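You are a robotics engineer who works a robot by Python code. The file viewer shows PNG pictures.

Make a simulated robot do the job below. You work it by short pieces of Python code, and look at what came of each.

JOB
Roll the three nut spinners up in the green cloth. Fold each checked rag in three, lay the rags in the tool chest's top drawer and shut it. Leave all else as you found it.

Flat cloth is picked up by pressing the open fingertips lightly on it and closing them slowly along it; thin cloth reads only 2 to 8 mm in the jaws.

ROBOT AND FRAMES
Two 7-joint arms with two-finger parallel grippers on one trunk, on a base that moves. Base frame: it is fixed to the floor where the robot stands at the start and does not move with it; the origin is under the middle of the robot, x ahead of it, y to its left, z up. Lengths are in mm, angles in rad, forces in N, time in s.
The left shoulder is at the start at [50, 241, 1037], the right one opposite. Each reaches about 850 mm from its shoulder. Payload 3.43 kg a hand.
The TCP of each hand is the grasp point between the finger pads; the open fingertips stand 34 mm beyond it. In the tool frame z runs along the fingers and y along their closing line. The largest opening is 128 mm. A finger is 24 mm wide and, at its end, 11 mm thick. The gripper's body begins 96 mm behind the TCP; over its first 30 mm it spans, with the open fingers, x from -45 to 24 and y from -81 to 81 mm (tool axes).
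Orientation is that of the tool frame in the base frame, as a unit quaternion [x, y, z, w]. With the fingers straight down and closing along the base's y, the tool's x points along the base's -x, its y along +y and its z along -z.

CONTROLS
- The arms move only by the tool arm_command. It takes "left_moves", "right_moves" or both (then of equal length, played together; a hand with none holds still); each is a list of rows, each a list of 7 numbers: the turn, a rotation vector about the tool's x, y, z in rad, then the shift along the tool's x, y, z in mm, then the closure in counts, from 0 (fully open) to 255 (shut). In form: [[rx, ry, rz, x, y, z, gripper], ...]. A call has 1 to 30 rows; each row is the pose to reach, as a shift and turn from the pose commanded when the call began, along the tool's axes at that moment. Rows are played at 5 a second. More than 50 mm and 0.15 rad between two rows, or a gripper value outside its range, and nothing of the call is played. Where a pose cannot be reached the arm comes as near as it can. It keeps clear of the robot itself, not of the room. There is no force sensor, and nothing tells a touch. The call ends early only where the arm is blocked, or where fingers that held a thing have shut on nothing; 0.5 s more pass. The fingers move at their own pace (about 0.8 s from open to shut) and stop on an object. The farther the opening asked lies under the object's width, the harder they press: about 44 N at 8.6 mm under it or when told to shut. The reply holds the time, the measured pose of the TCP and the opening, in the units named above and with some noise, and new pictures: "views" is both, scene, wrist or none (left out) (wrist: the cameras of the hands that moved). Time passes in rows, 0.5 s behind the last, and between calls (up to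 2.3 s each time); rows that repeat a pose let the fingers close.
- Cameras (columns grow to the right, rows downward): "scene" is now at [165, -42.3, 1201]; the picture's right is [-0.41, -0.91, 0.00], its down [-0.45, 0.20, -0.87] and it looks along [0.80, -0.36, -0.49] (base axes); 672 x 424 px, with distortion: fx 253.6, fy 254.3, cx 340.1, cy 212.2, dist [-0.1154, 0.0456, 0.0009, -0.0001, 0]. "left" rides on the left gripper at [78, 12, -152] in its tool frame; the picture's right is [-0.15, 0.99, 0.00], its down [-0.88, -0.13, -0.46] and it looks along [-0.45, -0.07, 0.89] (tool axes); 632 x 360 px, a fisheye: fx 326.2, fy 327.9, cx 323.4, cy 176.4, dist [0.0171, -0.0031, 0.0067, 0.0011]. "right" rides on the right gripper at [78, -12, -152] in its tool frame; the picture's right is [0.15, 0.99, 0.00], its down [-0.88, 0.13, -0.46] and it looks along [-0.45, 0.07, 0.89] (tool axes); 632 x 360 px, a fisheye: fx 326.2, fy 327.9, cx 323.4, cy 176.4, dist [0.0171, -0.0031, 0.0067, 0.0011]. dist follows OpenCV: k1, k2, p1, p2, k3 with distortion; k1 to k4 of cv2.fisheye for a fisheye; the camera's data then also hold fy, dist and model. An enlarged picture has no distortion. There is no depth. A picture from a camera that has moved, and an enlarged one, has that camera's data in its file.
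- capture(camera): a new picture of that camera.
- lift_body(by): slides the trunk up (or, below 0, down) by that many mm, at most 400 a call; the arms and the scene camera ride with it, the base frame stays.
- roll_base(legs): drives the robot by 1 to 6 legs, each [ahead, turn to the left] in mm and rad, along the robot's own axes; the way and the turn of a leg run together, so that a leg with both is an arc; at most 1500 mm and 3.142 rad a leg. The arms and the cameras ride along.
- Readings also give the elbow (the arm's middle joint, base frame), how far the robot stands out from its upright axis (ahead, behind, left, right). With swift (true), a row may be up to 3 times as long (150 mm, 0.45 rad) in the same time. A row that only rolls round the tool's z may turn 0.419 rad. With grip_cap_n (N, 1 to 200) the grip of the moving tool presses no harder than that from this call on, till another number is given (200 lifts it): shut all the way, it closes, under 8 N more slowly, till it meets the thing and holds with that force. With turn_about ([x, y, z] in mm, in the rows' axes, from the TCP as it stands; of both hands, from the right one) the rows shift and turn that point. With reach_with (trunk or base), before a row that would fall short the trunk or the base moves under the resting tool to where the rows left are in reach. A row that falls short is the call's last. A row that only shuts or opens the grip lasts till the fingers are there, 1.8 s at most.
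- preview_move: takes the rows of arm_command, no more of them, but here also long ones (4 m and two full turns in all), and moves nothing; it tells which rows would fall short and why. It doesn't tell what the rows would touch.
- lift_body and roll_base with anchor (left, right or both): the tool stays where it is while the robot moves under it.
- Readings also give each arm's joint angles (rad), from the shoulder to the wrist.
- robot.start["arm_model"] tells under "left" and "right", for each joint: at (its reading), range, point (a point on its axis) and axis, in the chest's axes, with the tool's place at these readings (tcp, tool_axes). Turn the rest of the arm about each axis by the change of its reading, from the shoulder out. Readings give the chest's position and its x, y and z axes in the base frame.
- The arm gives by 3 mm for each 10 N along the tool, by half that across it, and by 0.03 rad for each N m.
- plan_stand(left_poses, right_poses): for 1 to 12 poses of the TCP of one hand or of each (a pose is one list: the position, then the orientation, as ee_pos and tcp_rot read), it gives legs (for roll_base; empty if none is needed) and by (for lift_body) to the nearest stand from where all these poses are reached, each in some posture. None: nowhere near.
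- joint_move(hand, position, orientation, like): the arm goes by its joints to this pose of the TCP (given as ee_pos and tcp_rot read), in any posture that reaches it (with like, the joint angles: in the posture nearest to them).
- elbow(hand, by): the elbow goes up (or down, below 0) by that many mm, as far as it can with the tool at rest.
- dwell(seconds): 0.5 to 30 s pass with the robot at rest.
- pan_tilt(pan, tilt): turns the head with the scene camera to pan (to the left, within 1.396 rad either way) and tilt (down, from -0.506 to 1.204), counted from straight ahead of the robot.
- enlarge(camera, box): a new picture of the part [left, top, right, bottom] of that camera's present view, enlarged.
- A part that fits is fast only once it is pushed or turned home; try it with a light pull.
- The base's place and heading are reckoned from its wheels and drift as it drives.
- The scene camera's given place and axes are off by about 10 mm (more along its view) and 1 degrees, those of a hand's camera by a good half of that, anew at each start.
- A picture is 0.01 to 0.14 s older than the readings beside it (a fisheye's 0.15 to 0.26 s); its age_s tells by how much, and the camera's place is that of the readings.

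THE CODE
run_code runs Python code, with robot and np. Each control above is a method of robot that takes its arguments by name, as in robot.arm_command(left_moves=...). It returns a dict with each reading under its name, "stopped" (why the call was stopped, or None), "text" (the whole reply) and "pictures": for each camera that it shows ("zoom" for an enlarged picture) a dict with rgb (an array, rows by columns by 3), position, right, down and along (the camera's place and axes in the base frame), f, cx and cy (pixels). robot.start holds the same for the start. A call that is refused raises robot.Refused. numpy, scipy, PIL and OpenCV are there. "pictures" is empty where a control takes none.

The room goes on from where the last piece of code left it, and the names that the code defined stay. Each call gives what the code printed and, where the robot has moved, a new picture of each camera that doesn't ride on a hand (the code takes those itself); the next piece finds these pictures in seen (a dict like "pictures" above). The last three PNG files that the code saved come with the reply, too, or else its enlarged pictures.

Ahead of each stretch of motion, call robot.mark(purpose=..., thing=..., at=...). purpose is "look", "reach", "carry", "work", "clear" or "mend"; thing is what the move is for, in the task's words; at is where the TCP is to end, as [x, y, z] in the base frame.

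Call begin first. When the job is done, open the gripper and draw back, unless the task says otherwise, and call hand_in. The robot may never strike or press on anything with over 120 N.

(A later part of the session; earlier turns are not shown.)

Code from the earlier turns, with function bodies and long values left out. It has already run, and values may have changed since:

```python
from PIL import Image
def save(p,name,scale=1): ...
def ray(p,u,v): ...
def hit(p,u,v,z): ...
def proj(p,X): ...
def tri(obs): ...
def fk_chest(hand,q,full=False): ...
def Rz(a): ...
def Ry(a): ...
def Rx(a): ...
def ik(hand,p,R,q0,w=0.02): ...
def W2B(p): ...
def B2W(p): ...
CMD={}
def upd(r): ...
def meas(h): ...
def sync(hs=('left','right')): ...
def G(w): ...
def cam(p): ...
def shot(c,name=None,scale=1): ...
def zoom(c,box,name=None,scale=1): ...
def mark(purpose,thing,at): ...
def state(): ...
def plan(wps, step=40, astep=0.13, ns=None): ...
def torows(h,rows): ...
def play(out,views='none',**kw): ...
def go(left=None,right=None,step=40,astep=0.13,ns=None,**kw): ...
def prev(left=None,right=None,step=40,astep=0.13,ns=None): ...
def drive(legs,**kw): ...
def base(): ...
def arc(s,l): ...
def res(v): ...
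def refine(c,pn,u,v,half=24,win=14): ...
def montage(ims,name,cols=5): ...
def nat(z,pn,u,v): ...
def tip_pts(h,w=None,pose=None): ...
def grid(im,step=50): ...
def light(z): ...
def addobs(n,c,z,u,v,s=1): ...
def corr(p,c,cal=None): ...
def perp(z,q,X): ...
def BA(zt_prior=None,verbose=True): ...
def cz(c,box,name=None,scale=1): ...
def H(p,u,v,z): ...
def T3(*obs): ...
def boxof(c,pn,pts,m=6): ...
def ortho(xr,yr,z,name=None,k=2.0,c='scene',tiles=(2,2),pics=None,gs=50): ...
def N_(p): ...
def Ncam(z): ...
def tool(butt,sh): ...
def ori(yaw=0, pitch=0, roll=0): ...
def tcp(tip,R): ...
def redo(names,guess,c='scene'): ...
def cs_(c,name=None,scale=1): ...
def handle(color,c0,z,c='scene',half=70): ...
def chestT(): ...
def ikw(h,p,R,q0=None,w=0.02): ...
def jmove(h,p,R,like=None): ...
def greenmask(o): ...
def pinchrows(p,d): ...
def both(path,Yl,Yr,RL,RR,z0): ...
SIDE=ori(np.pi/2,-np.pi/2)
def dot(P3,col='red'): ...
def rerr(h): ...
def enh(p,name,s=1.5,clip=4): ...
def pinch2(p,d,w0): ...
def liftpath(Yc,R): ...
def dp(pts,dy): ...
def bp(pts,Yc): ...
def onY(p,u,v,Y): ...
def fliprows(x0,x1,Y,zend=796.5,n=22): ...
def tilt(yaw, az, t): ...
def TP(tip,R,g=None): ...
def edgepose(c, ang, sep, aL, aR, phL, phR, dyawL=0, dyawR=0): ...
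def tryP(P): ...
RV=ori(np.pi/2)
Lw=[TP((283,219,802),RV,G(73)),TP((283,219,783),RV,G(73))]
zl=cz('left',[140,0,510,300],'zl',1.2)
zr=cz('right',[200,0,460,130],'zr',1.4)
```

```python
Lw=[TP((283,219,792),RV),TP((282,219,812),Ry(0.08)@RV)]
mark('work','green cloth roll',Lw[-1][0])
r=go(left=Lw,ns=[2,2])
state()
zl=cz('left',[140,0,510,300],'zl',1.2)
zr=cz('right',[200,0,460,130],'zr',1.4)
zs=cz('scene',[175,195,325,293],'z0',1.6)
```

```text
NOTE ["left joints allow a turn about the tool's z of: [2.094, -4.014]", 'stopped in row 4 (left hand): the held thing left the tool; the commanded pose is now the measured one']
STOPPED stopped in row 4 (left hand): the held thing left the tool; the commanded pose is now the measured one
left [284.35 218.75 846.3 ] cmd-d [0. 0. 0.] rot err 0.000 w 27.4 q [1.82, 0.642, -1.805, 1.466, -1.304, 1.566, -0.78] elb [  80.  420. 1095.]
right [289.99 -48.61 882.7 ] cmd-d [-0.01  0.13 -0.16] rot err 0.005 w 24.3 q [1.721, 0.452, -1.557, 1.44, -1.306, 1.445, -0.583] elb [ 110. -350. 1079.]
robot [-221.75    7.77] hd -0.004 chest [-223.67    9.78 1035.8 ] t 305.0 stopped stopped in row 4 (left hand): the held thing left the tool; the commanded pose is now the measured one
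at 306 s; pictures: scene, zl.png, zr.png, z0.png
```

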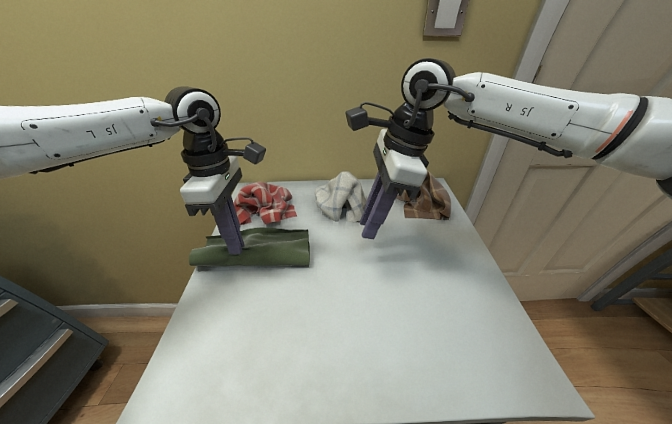

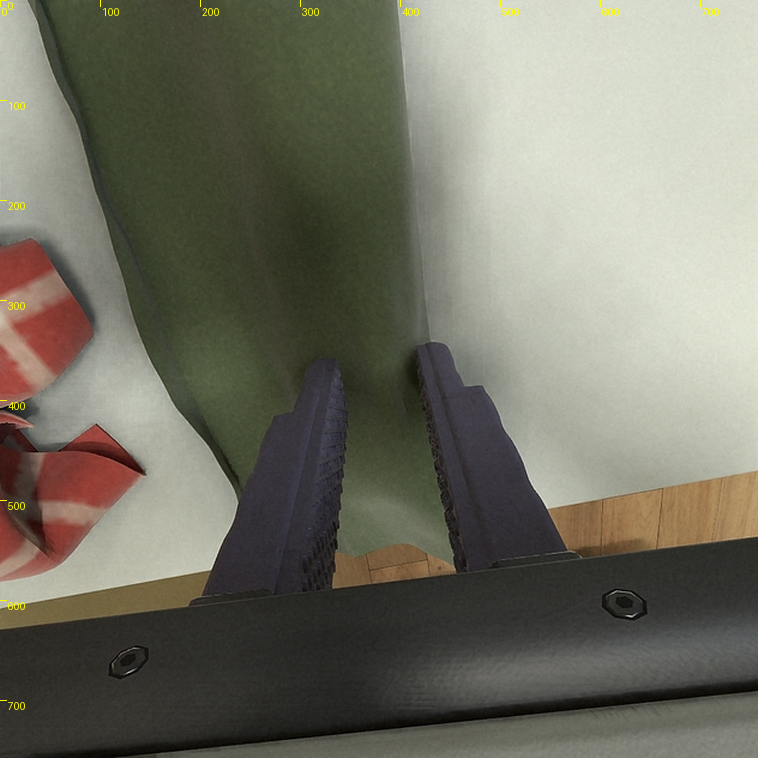

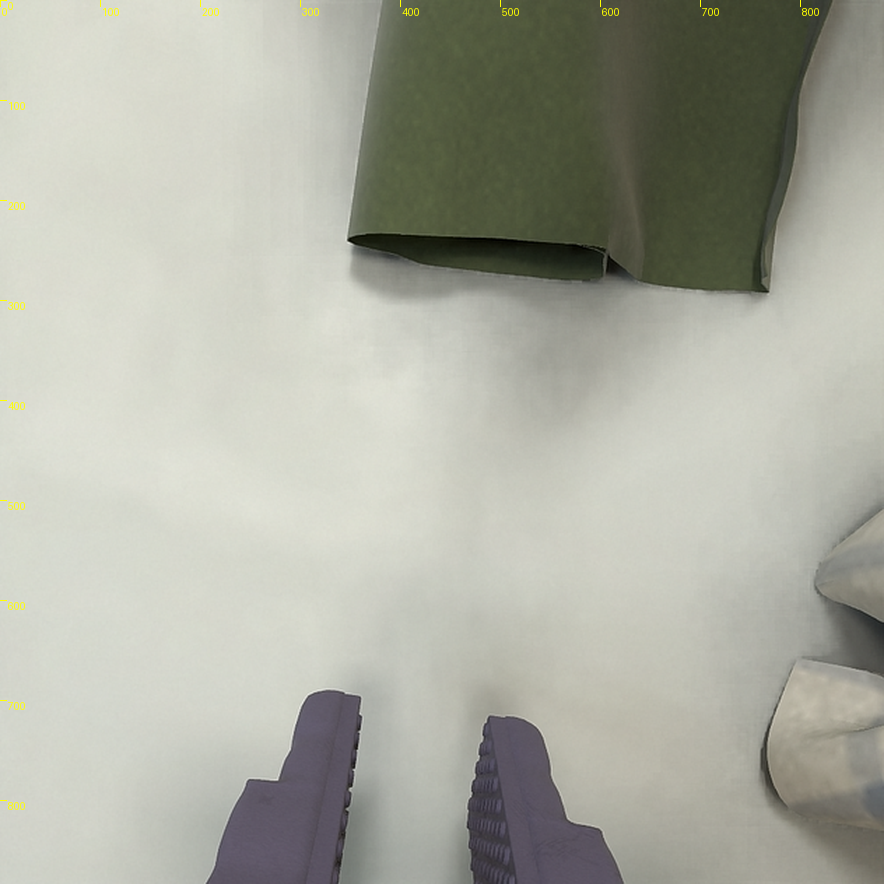

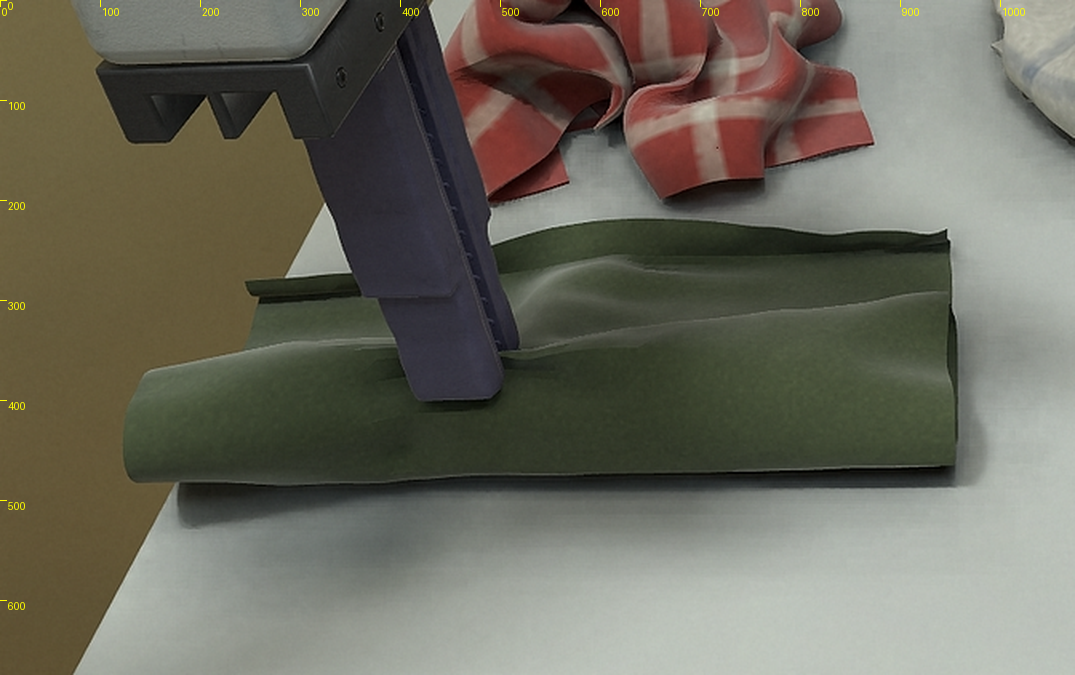

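```python
r=robot.preview_move(left_moves=[[0,0,0,0,0,0,255]]); print(r['text'][:300])
zl=cz('left',[140,0,510,300],'zl',1.2)
zr=cz('right',[240,20,440,100],'zr',1.6)
zs=cz('scene',[175,205,325,290],'z0',1.7)
print(CMD['left'])
```

```text
every row is in reach
(array([284.35, 218.75, 846.3 ]), array([[-0.  , -1.  , -0.08],
       [-1.  ,  0.  , -0.  ],
       [ 0.  ,  0.08, -1.  ]]), np.float64(255.0))
at 306 s; pictures: scene, zl.png, zr.png, z0.png
```

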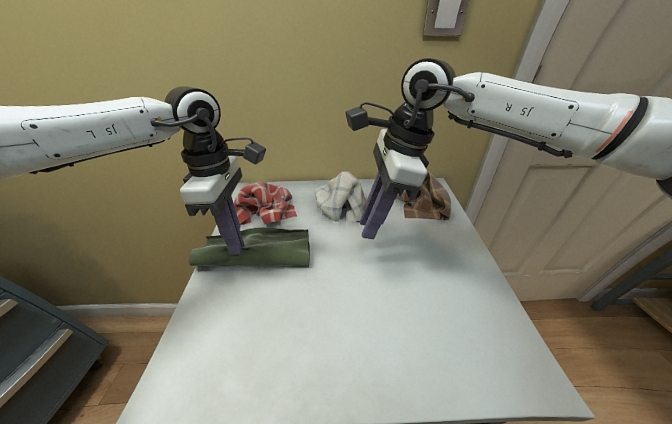

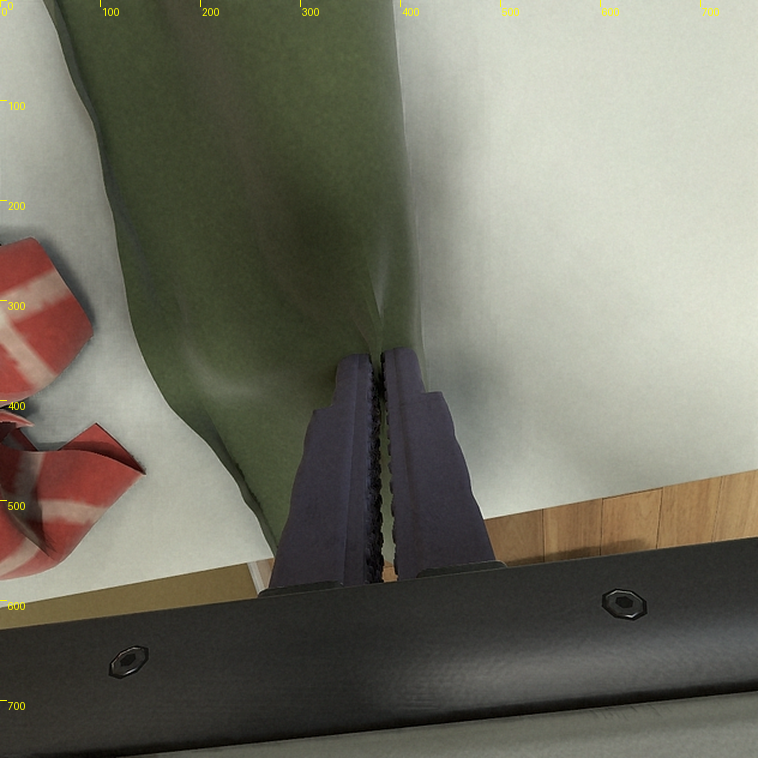

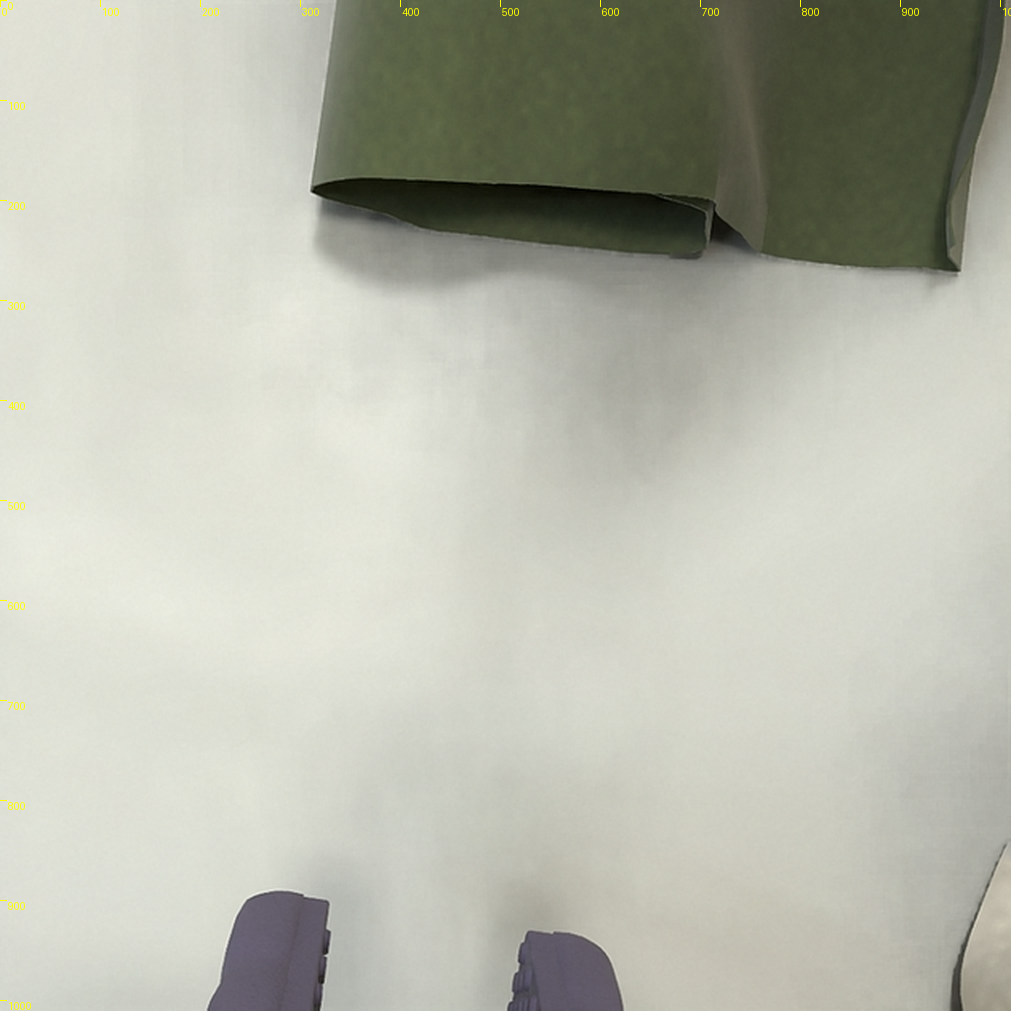

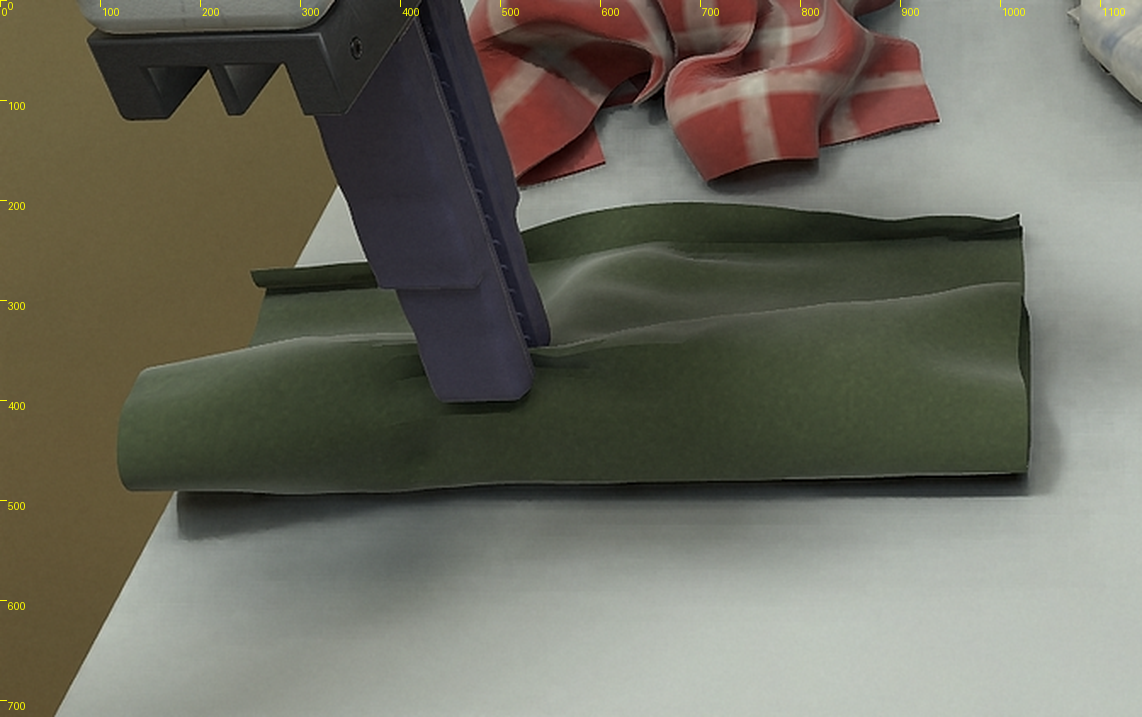

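```python
print(np.round(SIDE,2))
pl,Rl,_=CMD['left']; tl=pl+34*Rl[:,2]; print(tl)
Rm=ori(np.pi/2,-0.8)
Lw=[TP(tl+[1,0,-5],Rl,G(20)),TP(tl+[1,0,-5],Rl,G(40)),TP((283,222,835),ori(np.pi/2,-0.15),G(60)),TP((284,212,850),Rm,G(72)),((285,234,835),SIDE,G(76)),((285,231,796),SIDE,G(76))]
print(np.round(Rm,2))
r=prev(left=Lw)
```

```text
[[-0. -1. -0.]
 [-0.  0. -1.]
 [ 1.  0. -0.]]
[281.64 218.62 812.41]
[[-0.   -1.   -0.  ]
 [-0.7   0.   -0.72]
 [ 0.72  0.   -0.7 ]]
16 rows: every row is in reach
at 306 s; pictures: scene
```

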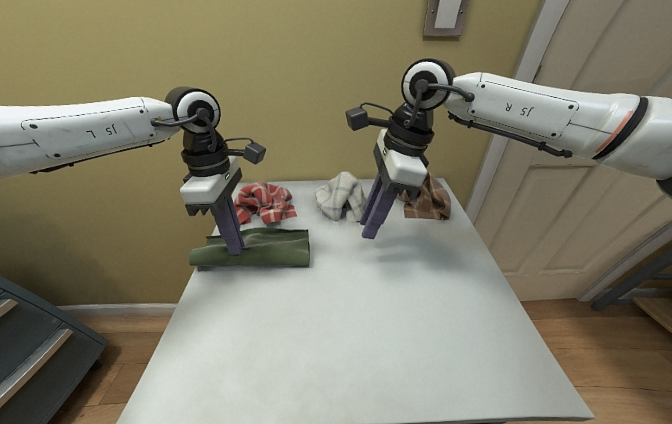

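```python
Lw[4]=((285,238,845),SIDE,G(76))
mark('mend','green cloth roll',Lw[4][0])
r=go(left=Lw[:5],ns=[1,1,2,None,None],grip_cap_n=200)
state()
```

```text
NOTE ["left joints allow a turn about the tool's z of: [1.222, -5.236]"]
left [285.09 238.64 845.1 ] cmd-d [0.09 0.64 0.1 ] rot err 0.006 w 74.9 q [1.04, 0.942, -1.33, 1.072, -0.136, 1.456, -1.888] elb [  0. 489. 940.]
right [290.1 -48.7 882.7] cmd-d [ 0.1   0.04 -0.16] rot err 0.005 w 24.3 q [1.721, 0.452, -1.557, 1.44, -1.306, 1.445, -0.583] elb [ 110. -350. 1079.]
robot [-221.75    7.77] hd -0.004 chest [-223.66    9.68 1036.3 ] t 309.9 stopped None
at 310 s; pictures: scene
```

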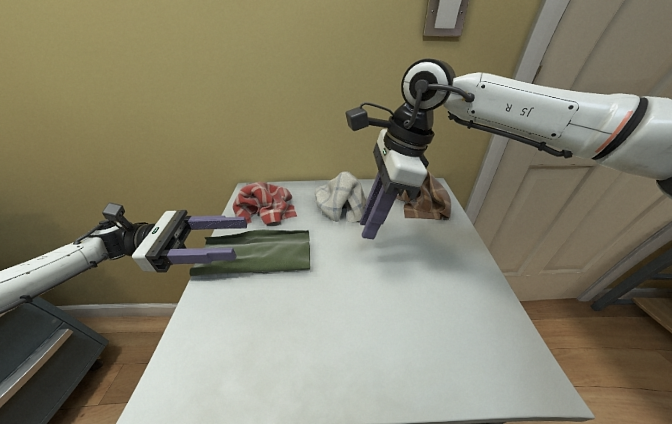

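```python
zl=cz('left',[140,60,510,330],'zl',1.2)
zr=cz('right',[240,20,440,100],'zr',1.3)
zs=cz('scene',[175,205,325,290],'z0',1.7)
```

```text
at 310 s; pictures: zl.png, zr.png, z0.png
```

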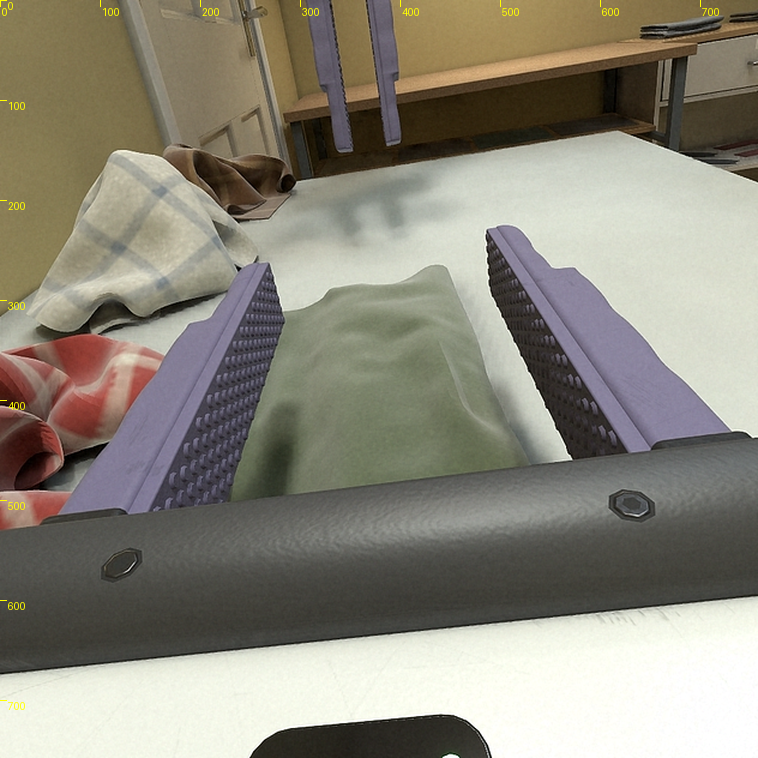

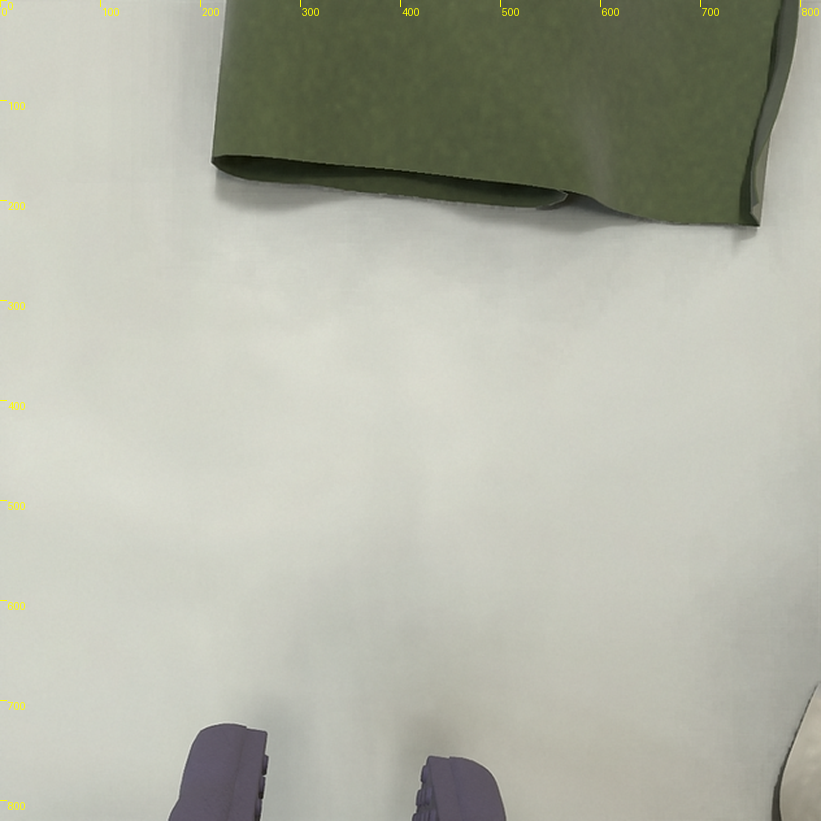

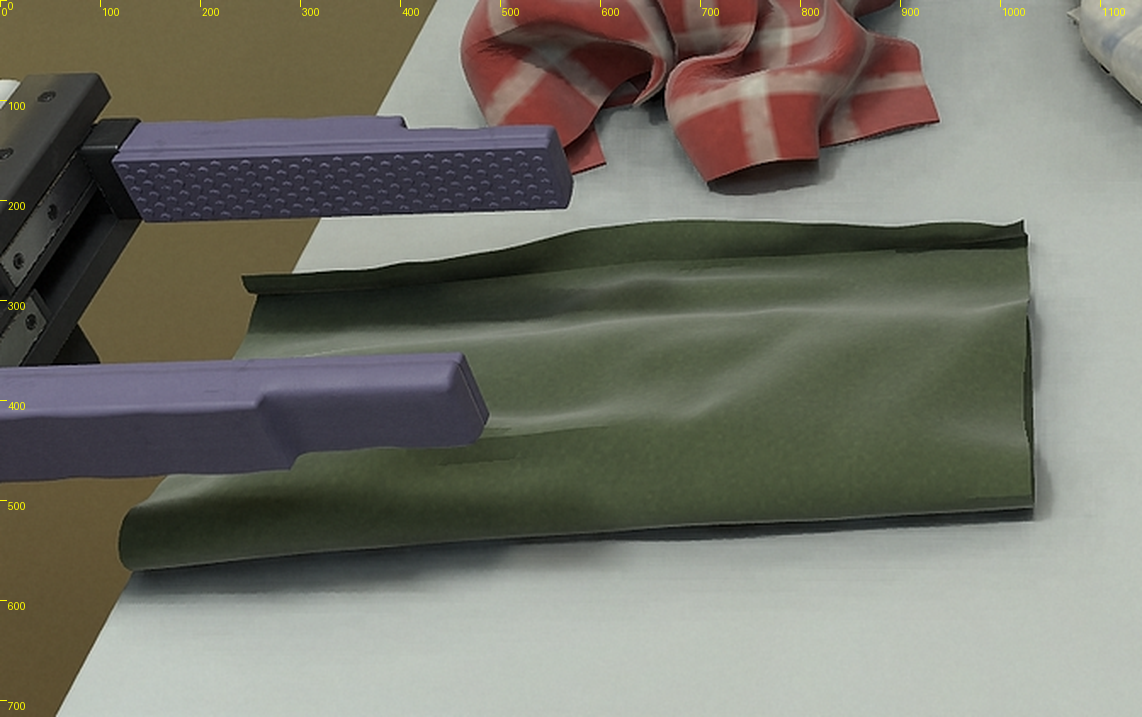

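```python
state()
print('near fold',[np.round(H(zs,u,v,786),1) for u,v in[(135,571),(300,553),(450,543),(700,525),(1030,508)]])
print('far ridge',[np.round(H(zs,u,v,799),1) for u,v in[(330,345),(500,335),(700,315),(1025,300)]])
print('hem',[np.round(H(zs,u,v,783),1) for u,v in[(255,294),(450,282),(700,258),(1025,246)]])
print('right end',np.round(H(zr,212,160,792),1),np.round(H(zr,566,195,791),1),np.round(H(zr,758,225,785),1))
print('left cam near fold',[np.round(H(zl,u,v,792),1) for u,v in[(525,460),(500,405),(475,340)]])
```

```text
left [285.09 238.64 845.1 ] cmd-d [0.09 0.64 0.1 ] rot err 0.006 w 74.9 q [1.04, 0.942, -1.33, 1.072, -0.136, 1.456, -1.888] elb [  0. 489. 940.]
right [290.1 -48.7 882.7] cmd-d [ 0.1   0.04 -0.16] rot err 0.005 w 24.3 q [1.721, 0.452, -1.557, 1.44, -1.306, 1.445, -0.583] elb [ 110. -350. 1079.]
robot [-221.75    7.77] hd -0.004 chest [-223.66    9.68 1036.3 ] t 309.9 stopped None
near fold [array([240.5, 307.7, 786. ]), array([244.8, 266.2, 786. ]), array([246.6, 227.2, 786. ]), array([250.2, 161.5, 786. ]), array([252.7,  72.9, 786. ])]
far ridge [array([308.1, 276.7, 799. ]), array([310.2, 228.7, 799. ]), array([316.1, 172.3, 799. ]), array([318.7,  77.4, 799. ])]
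hem [array([345.9, 318.3, 783. ]), array([348.9, 259.4, 783. ]), array([356.8, 183.6, 783. ]), array([358.4,  81.3, 783. ])]
right end [252.   71.7 792. ] [319.5  77.1 791. ] [359.4  80.1 785. ]
left cam near fold [array([246.9, 246. , 792. ]), array([248.6, 214.4, 792. ]), array([249.5, 162. , 792. ])]
at 310 s; pictures: none, as the robot has not moved
```

```python
Lw=[((278,233,815),SIDE,G(88)),((278,231,795.5),SIDE,G(88)),((281,231,795.5),SIDE,G(74)),((283,231,795.5),SIDE,G(58)),((283,231,795.5),SIDE,255)]
ns=[2,2,1,1,1]
r=prev(left=Lw,ns=ns)
if 'every row' in r['text']:
    mark('reach','green cloth roll',Lw[-1][0])
    r=go(left=Lw+[(None,None,255)],ns=ns+[1])
    state()
    zl=cz('left',[140,60,510,330],'zl',1.2)
    zs=cz('scene',[175,205,325,290],'z0',1.7)
```

```text
7 rows: every row is in reach
NOTE ["left joints allow a turn about the tool's z of: [1.047, -5.236]"]
left [283.71 230.65 798.2 ] cmd-d [ 0.71 -0.35  2.7 ] rot err 0.007 w 46.4 q [0.97, 0.853, -1.326, 0.951, -0.155, 1.496, -1.97] elb [ 10. 471. 917.]
right [289.7  -48.74 882.8 ] cmd-d [-0.3   0.   -0.06] rot err 0.005 w 24.3 q [1.721, 0.452, -1.557, 1.44, -1.306, 1.445, -0.583] elb [ 110. -350. 1079.]
robot [-221.75    7.77] hd -0.004 chest [-224.06    9.64 1036.3 ] t 312.3 stopped None
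at 313 s; pictures: scene, zl.png, z0.png
```

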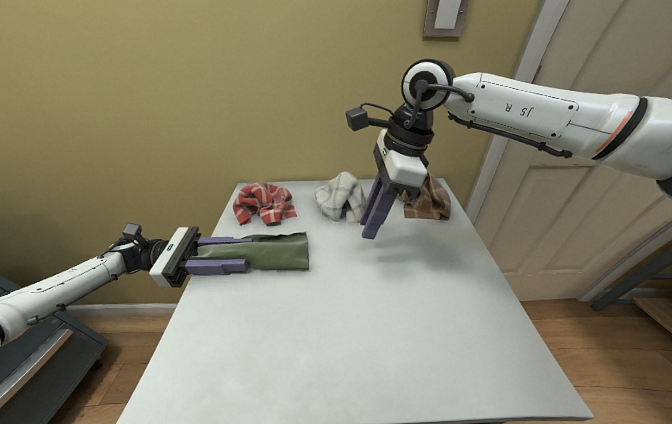

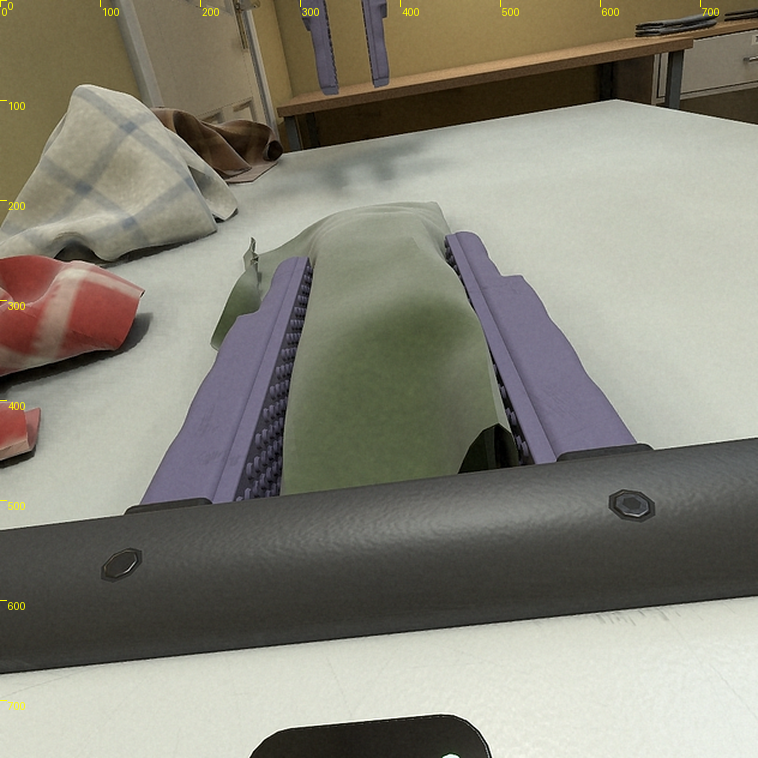

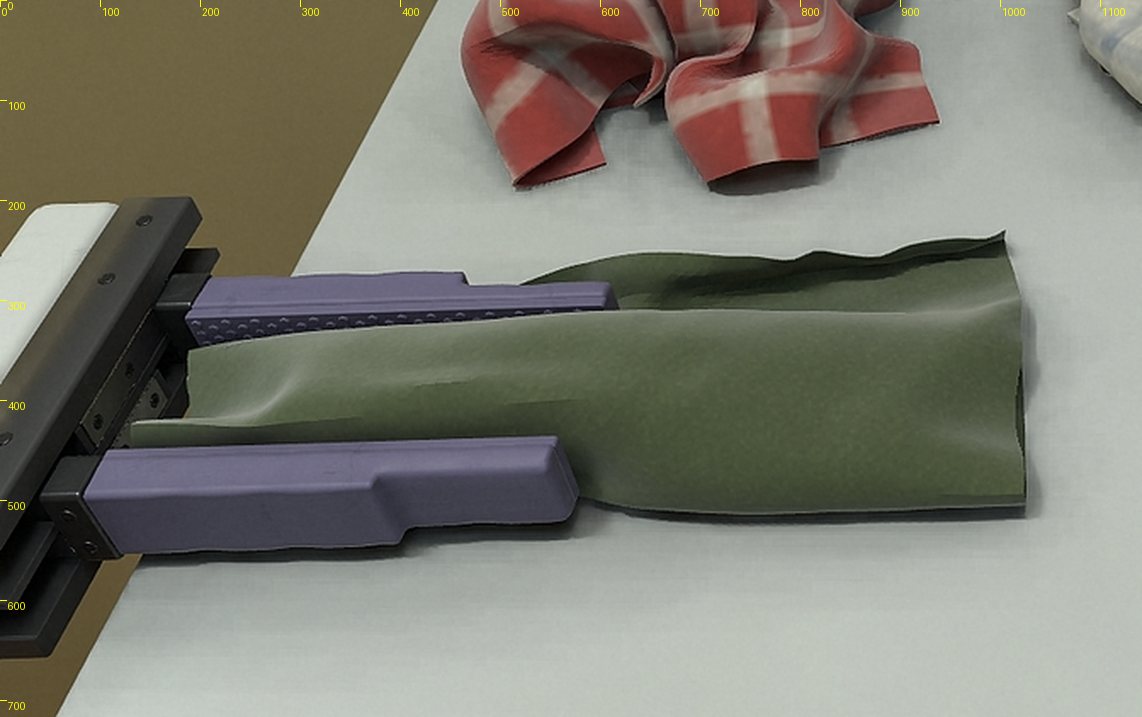

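```python
Lw=[((283,231,803),SIDE),((283,231,820),SIDE),((283,231,846),Ry(0.45)@SIDE)]
ns=[2,2,4]
r=prev(left=Lw,ns=ns)
if 'every row' in r['text']:
    mark('work','green cloth roll',Lw[-1][0])
    r=go(left=Lw,ns=ns)
    state()
```

```text
8 rows: every row is in reach
NOTE ["left joints allow a turn about the tool's z of: [1.745, -4.887]"]
left [283.43 231.43 846.2 ] cmd-d [0.43 0.43 0.2 ] rot err 0.006 w 46.0 q [1.089, 0.949, -1.415, 1.101, -0.089, 1.429, -1.461] elb [  3. 492. 948.]
right [290.09 -48.6  882.6 ] cmd-d [ 0.09  0.14 -0.26] rot err 0.005 w 24.3 q [1.721, 0.452, -1.557, 1.44, -1.306, 1.445, -0.583] elb [ 110. -350. 1079.]
robot [-221.75    7.77] hd -0.004 chest [-223.57    9.79 1036.  ] t 316.0 stopped None
at 316 s; pictures: scene
```

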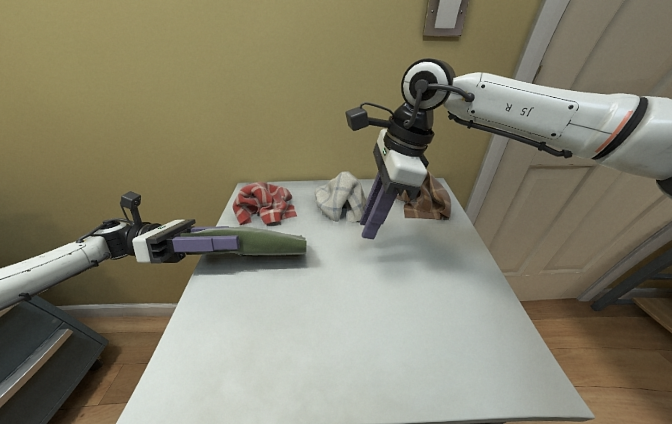

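```python
zl=cz('left',[140,60,510,330],'zl',1.2)
zr=cz('right',[220,0,460,130],'zr',1.4)
zs=cz('scene',[150,185,325,290],'z0',1.7)
```

```text
at 316 s; pictures: zl.png, zr.png, z0.png
```

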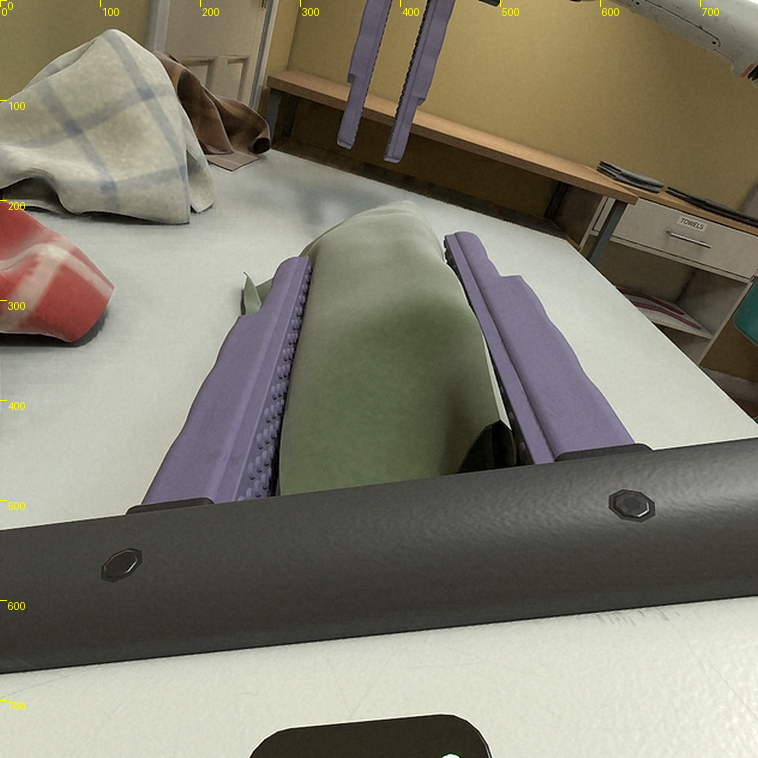

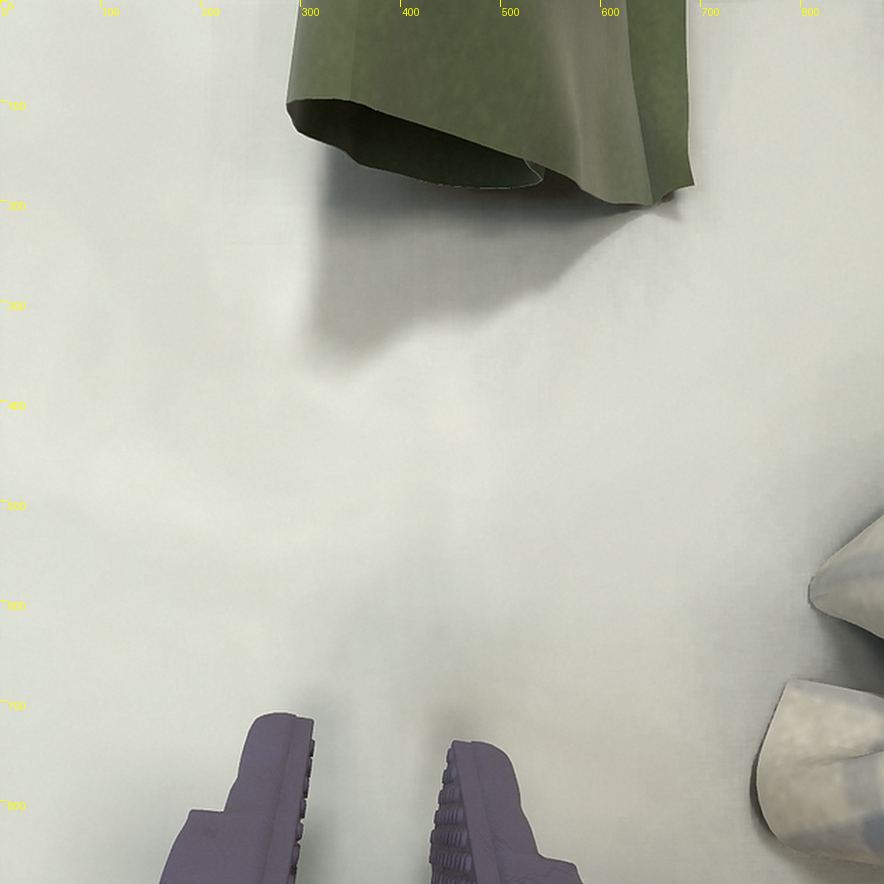

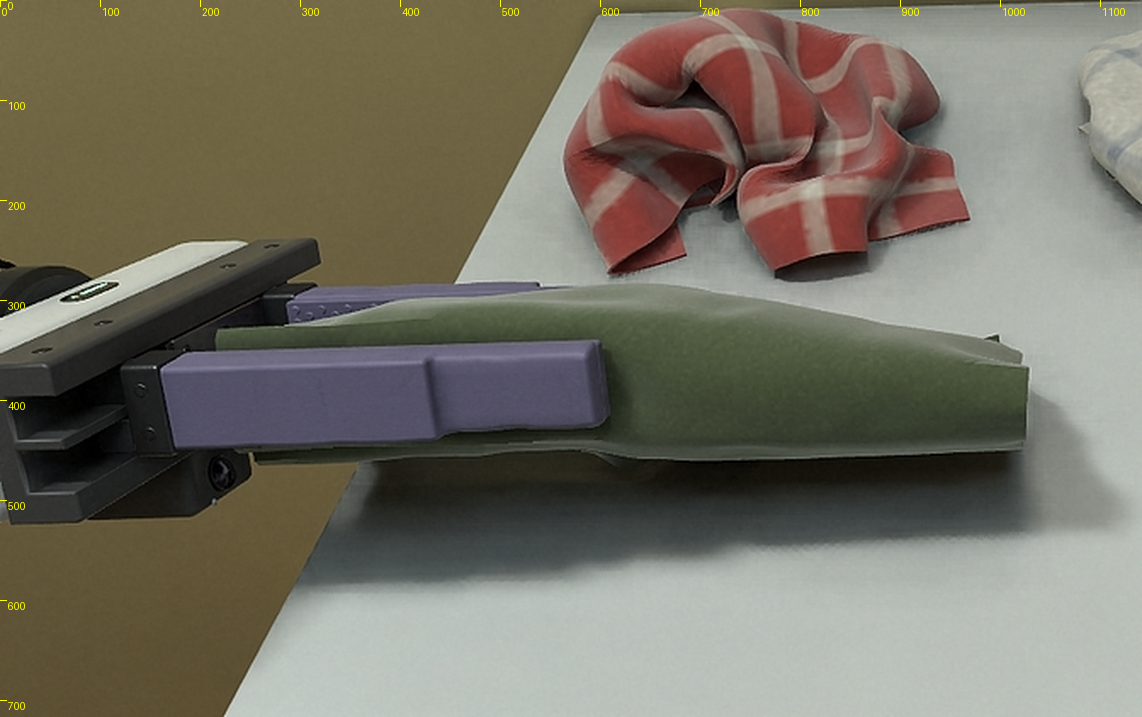

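```python
print('hem corner',T3((zr,693,185),(zs,998,337)))
print('near bight',T3((zr,297,130),(zs,1025,445)))
print('top crease',T3((zr,352,100),(zs,1028,368)))
print('touch',np.round(H(zr,650,206,780),1))
print('hem corner L cam',T3((zr,693,185),(zl,245,272)))
zr2=cz('right',[280,0,420,80],'zr',1.6)
Image.fromarray(np.clip(255*(zr2['rgb']/255.)**0.55,0,255).astype(np.uint8)).resize((1000,1000)).save('e.png')
```

```text
hem corner (array([343.14,  95.56, 791.92]), [0.4, 0.4])
near bight (array([259.33,  76.99, 827.42]), [0.2, 0.2])
top crease (array([269.76,  74.38, 849.9 ]), [0.2, 0.2])
touch [337.1  94.2 780. ]
hem corner L cam (array([343.01,  95.79, 790.34]), [0.4, 0.4])
at 316 s; pictures: zr.png, e.png
```

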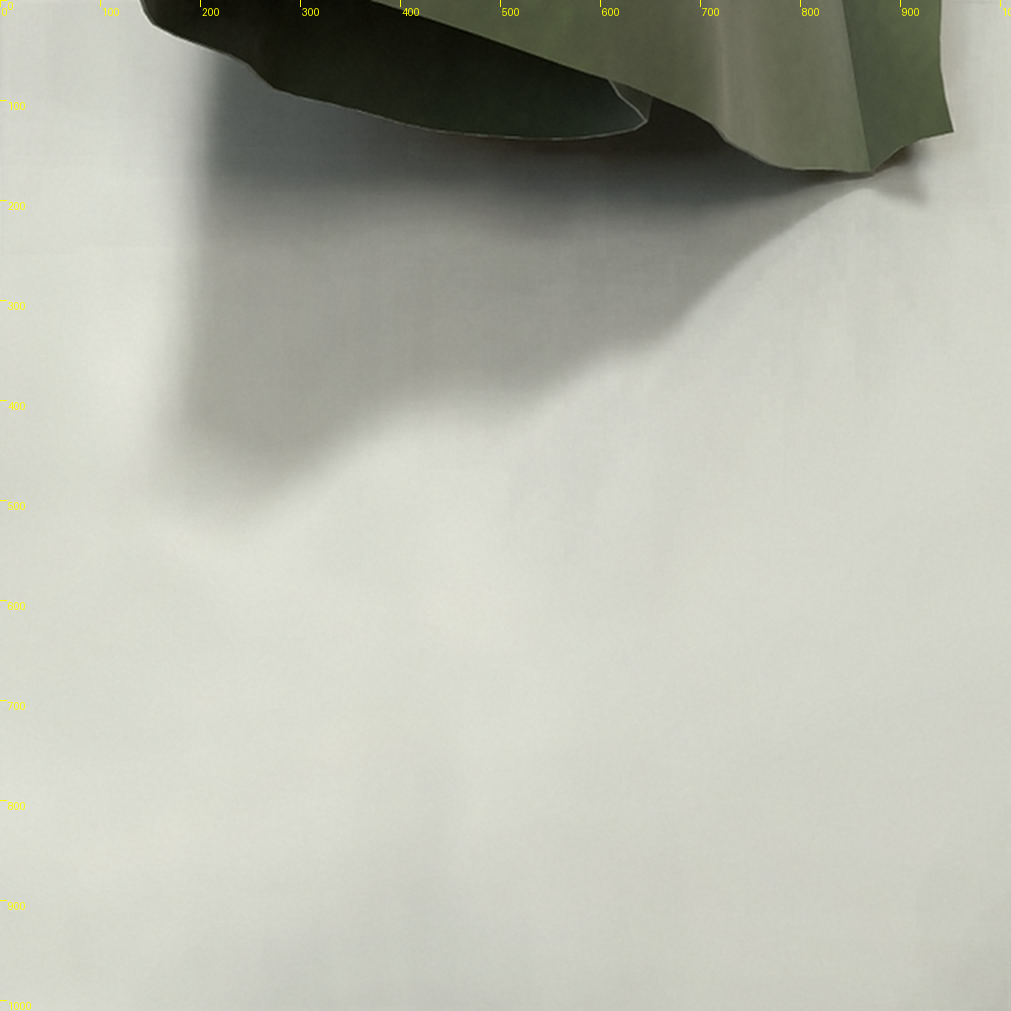

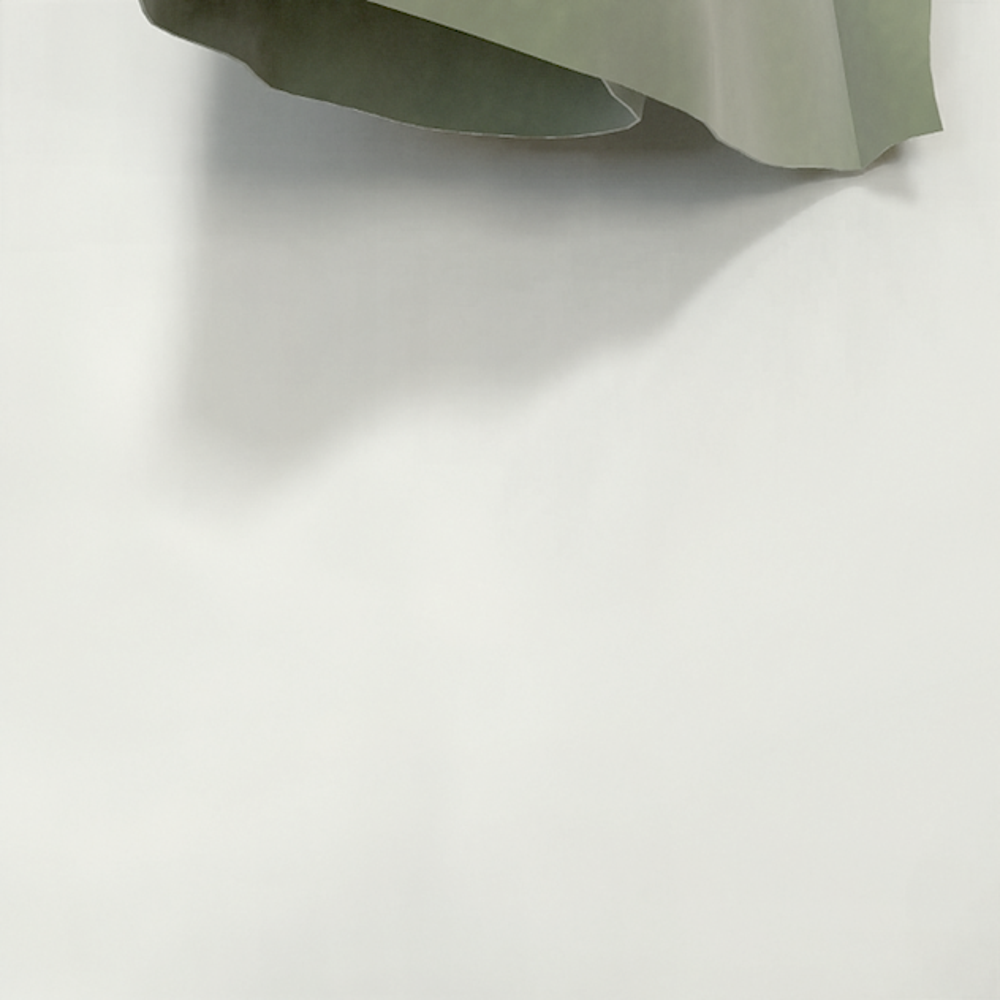

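```python
Lw=[((272,231,866),Ry(0.9)@SIDE),((262,231,872),Ry(1.45)@SIDE)]
ns=[3,4]
r=prev(left=Lw,ns=ns)
if 'every row' in r['text']:
    mark('work','green cloth roll',Lw[-1][0])
    r=go(left=Lw,ns=ns)
    state()
```

```text
7 rows: every row is in reach
NOTE ["left joints allow a turn about the tool's z of: [2.793, -3.84]"]
left [262.27 230.92 872.1 ] cmd-d [ 0.27 -0.08  0.1 ] rot err 0.001 w 44.8 q [1.225, 1.065, -1.593, 1.279, 0.012, 1.354, -0.489] elb [-15. 512. 979.]
right [290.19 -48.59 882.6 ] cmd-d [ 0.19  0.15 -0.26] rot err 0.005 w 24.3 q [1.721, 0.452, -1.557, 1.44, -1.306, 1.445, -0.583] elb [ 110. -350. 1079.]
robot [-221.75    7.77] hd -0.004 chest [-223.57    9.79 1036.2 ] t 318.2 stopped None
at 318 s; pictures: scene
```

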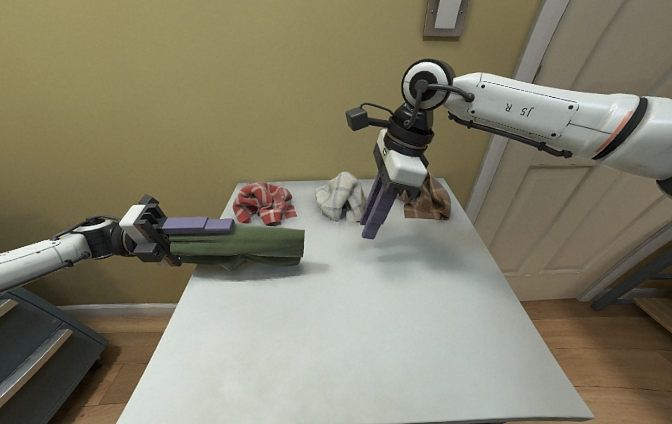

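```python
zl=cz('left',[140,60,510,330],'zl',1.2)
zr=cz('right',[200,0,440,130],'zr',1.4)
zs=cz('scene',[150,185,325,300],'z0',1.7)
```

```text
at 319 s; pictures: zl.png, zr.png, z0.png
```

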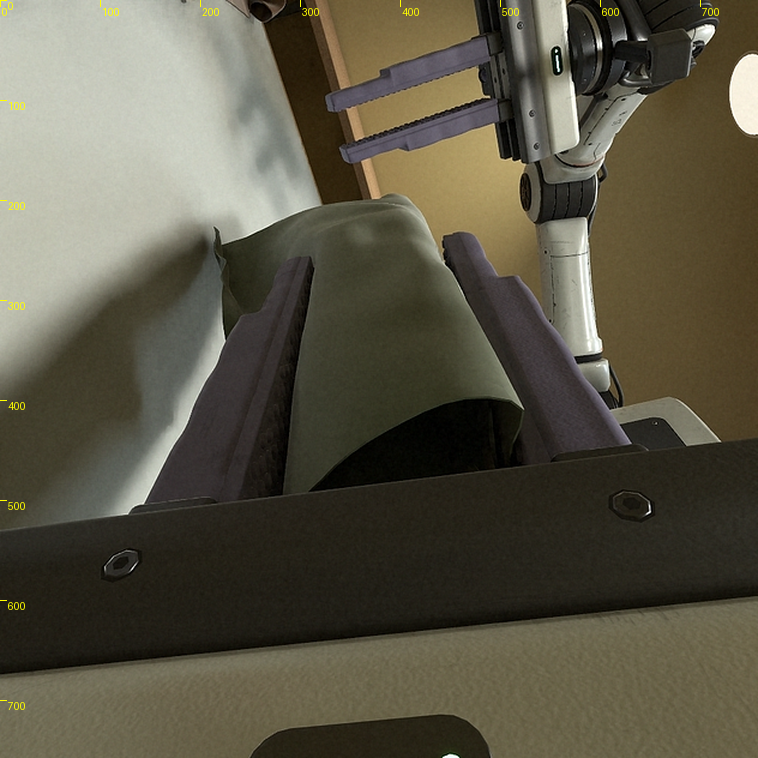

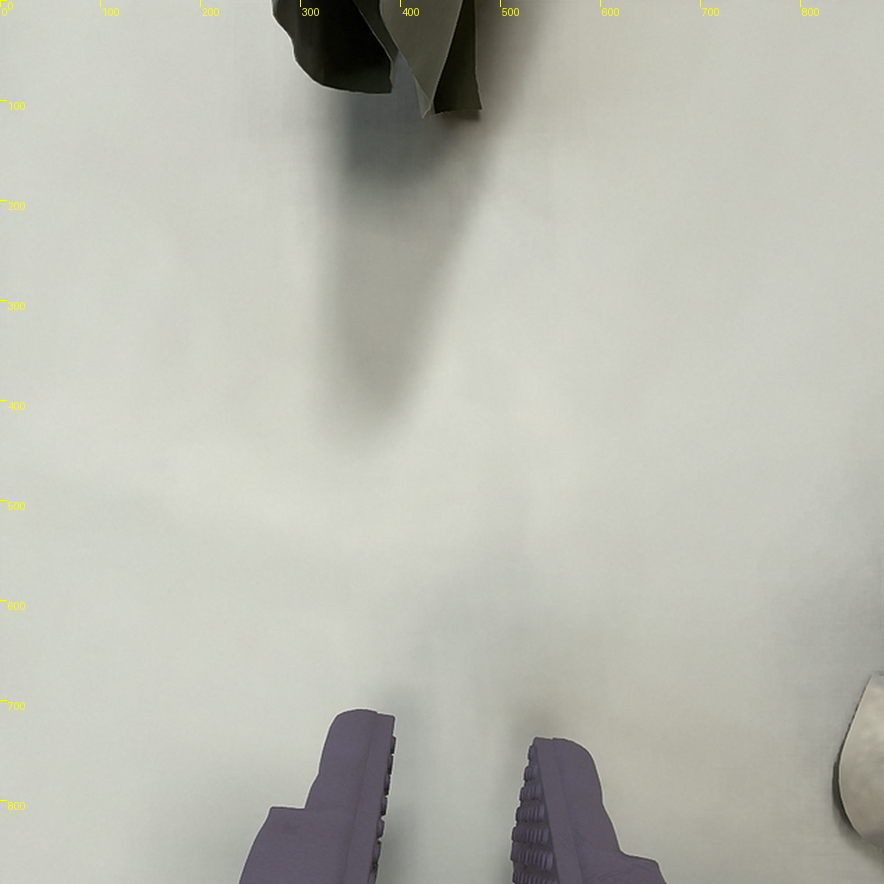

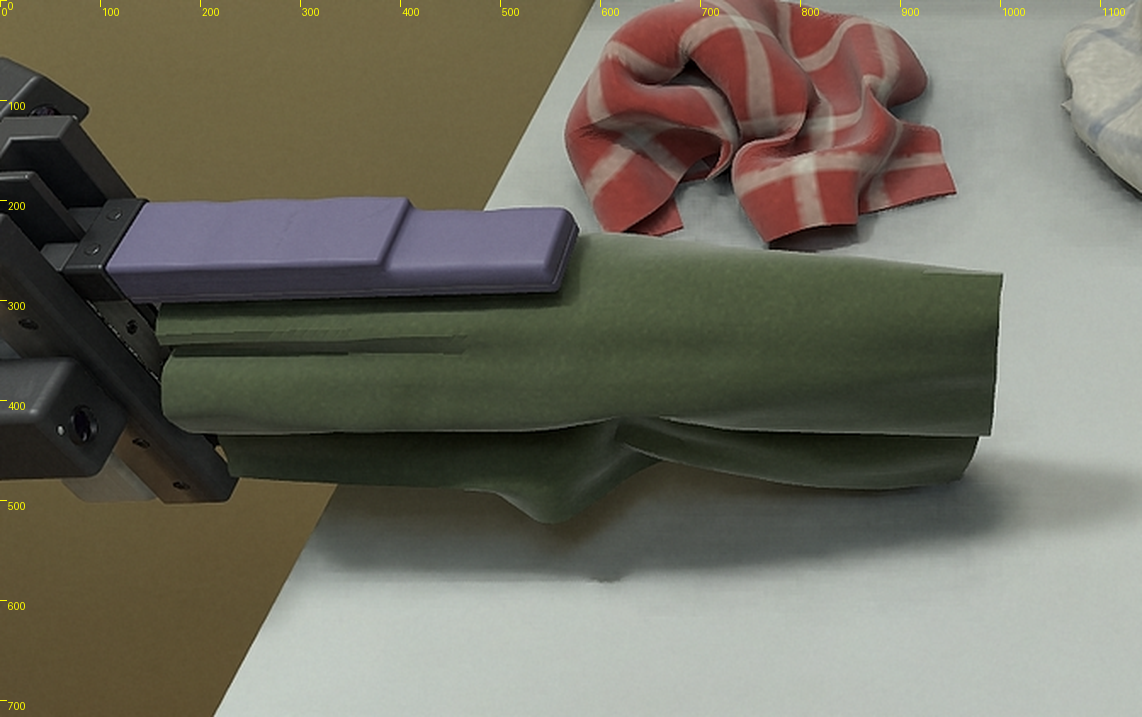

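```python
print('hem corner',T3((zr,482,108),(zl,216,228)))
print('hem crease',T3((zr,432,110),(zl,226,243)))
print('crease s',T3((zr,432,110),(zs,960,480)))
print('inner bight',T3((zr,322,85),(zs,990,434)))
for X in (240,250,260): 
    d=lambda u,v: None
def onX(pic,u,v,X):
    a=H(pic,u,v,700); b=H(pic,u,v,900); t=(X-a[0])/(b[0]-a[0]); return a+t*(b-a)
for u,v in[(230,476),(480,490),(550,522),(660,462),(860,488)]:
    print((u,v),[np.round(onX(zs,u,v,X)) for X in(235,250,265)])
```

```text
hem corner (array([276.06, 100.26, 787.83]), [1.5, 1.5])
hem crease (array([266.  ,  97.63, 788.67]), [0.9, 0.9])
crease s (array([266.64,  98.29, 785.39]), [0.5, 0.5])
inner bight (array([248.68,  81.72, 828.54]), [0.3, 0.3])
(230, 476) [array([235., 307., 835.]), array([250., 321., 817.]), array([265., 335., 800.])]
(480, 490) [array([235., 236., 825.]), array([250., 247., 807.]), array([265., 257., 789.])]
(550, 522) [array([235., 219., 809.]), array([250., 229., 790.]), array([265., 239., 771.])]
(660, 462) [array([235., 179., 836.]), array([250., 187., 818.]), array([265., 195., 801.])]
(860, 488) [array([235., 121., 821.]), array([250., 126., 803.]), array([265., 132., 784.])]
at 319 s; pictures: none, as the robot has not moved
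```

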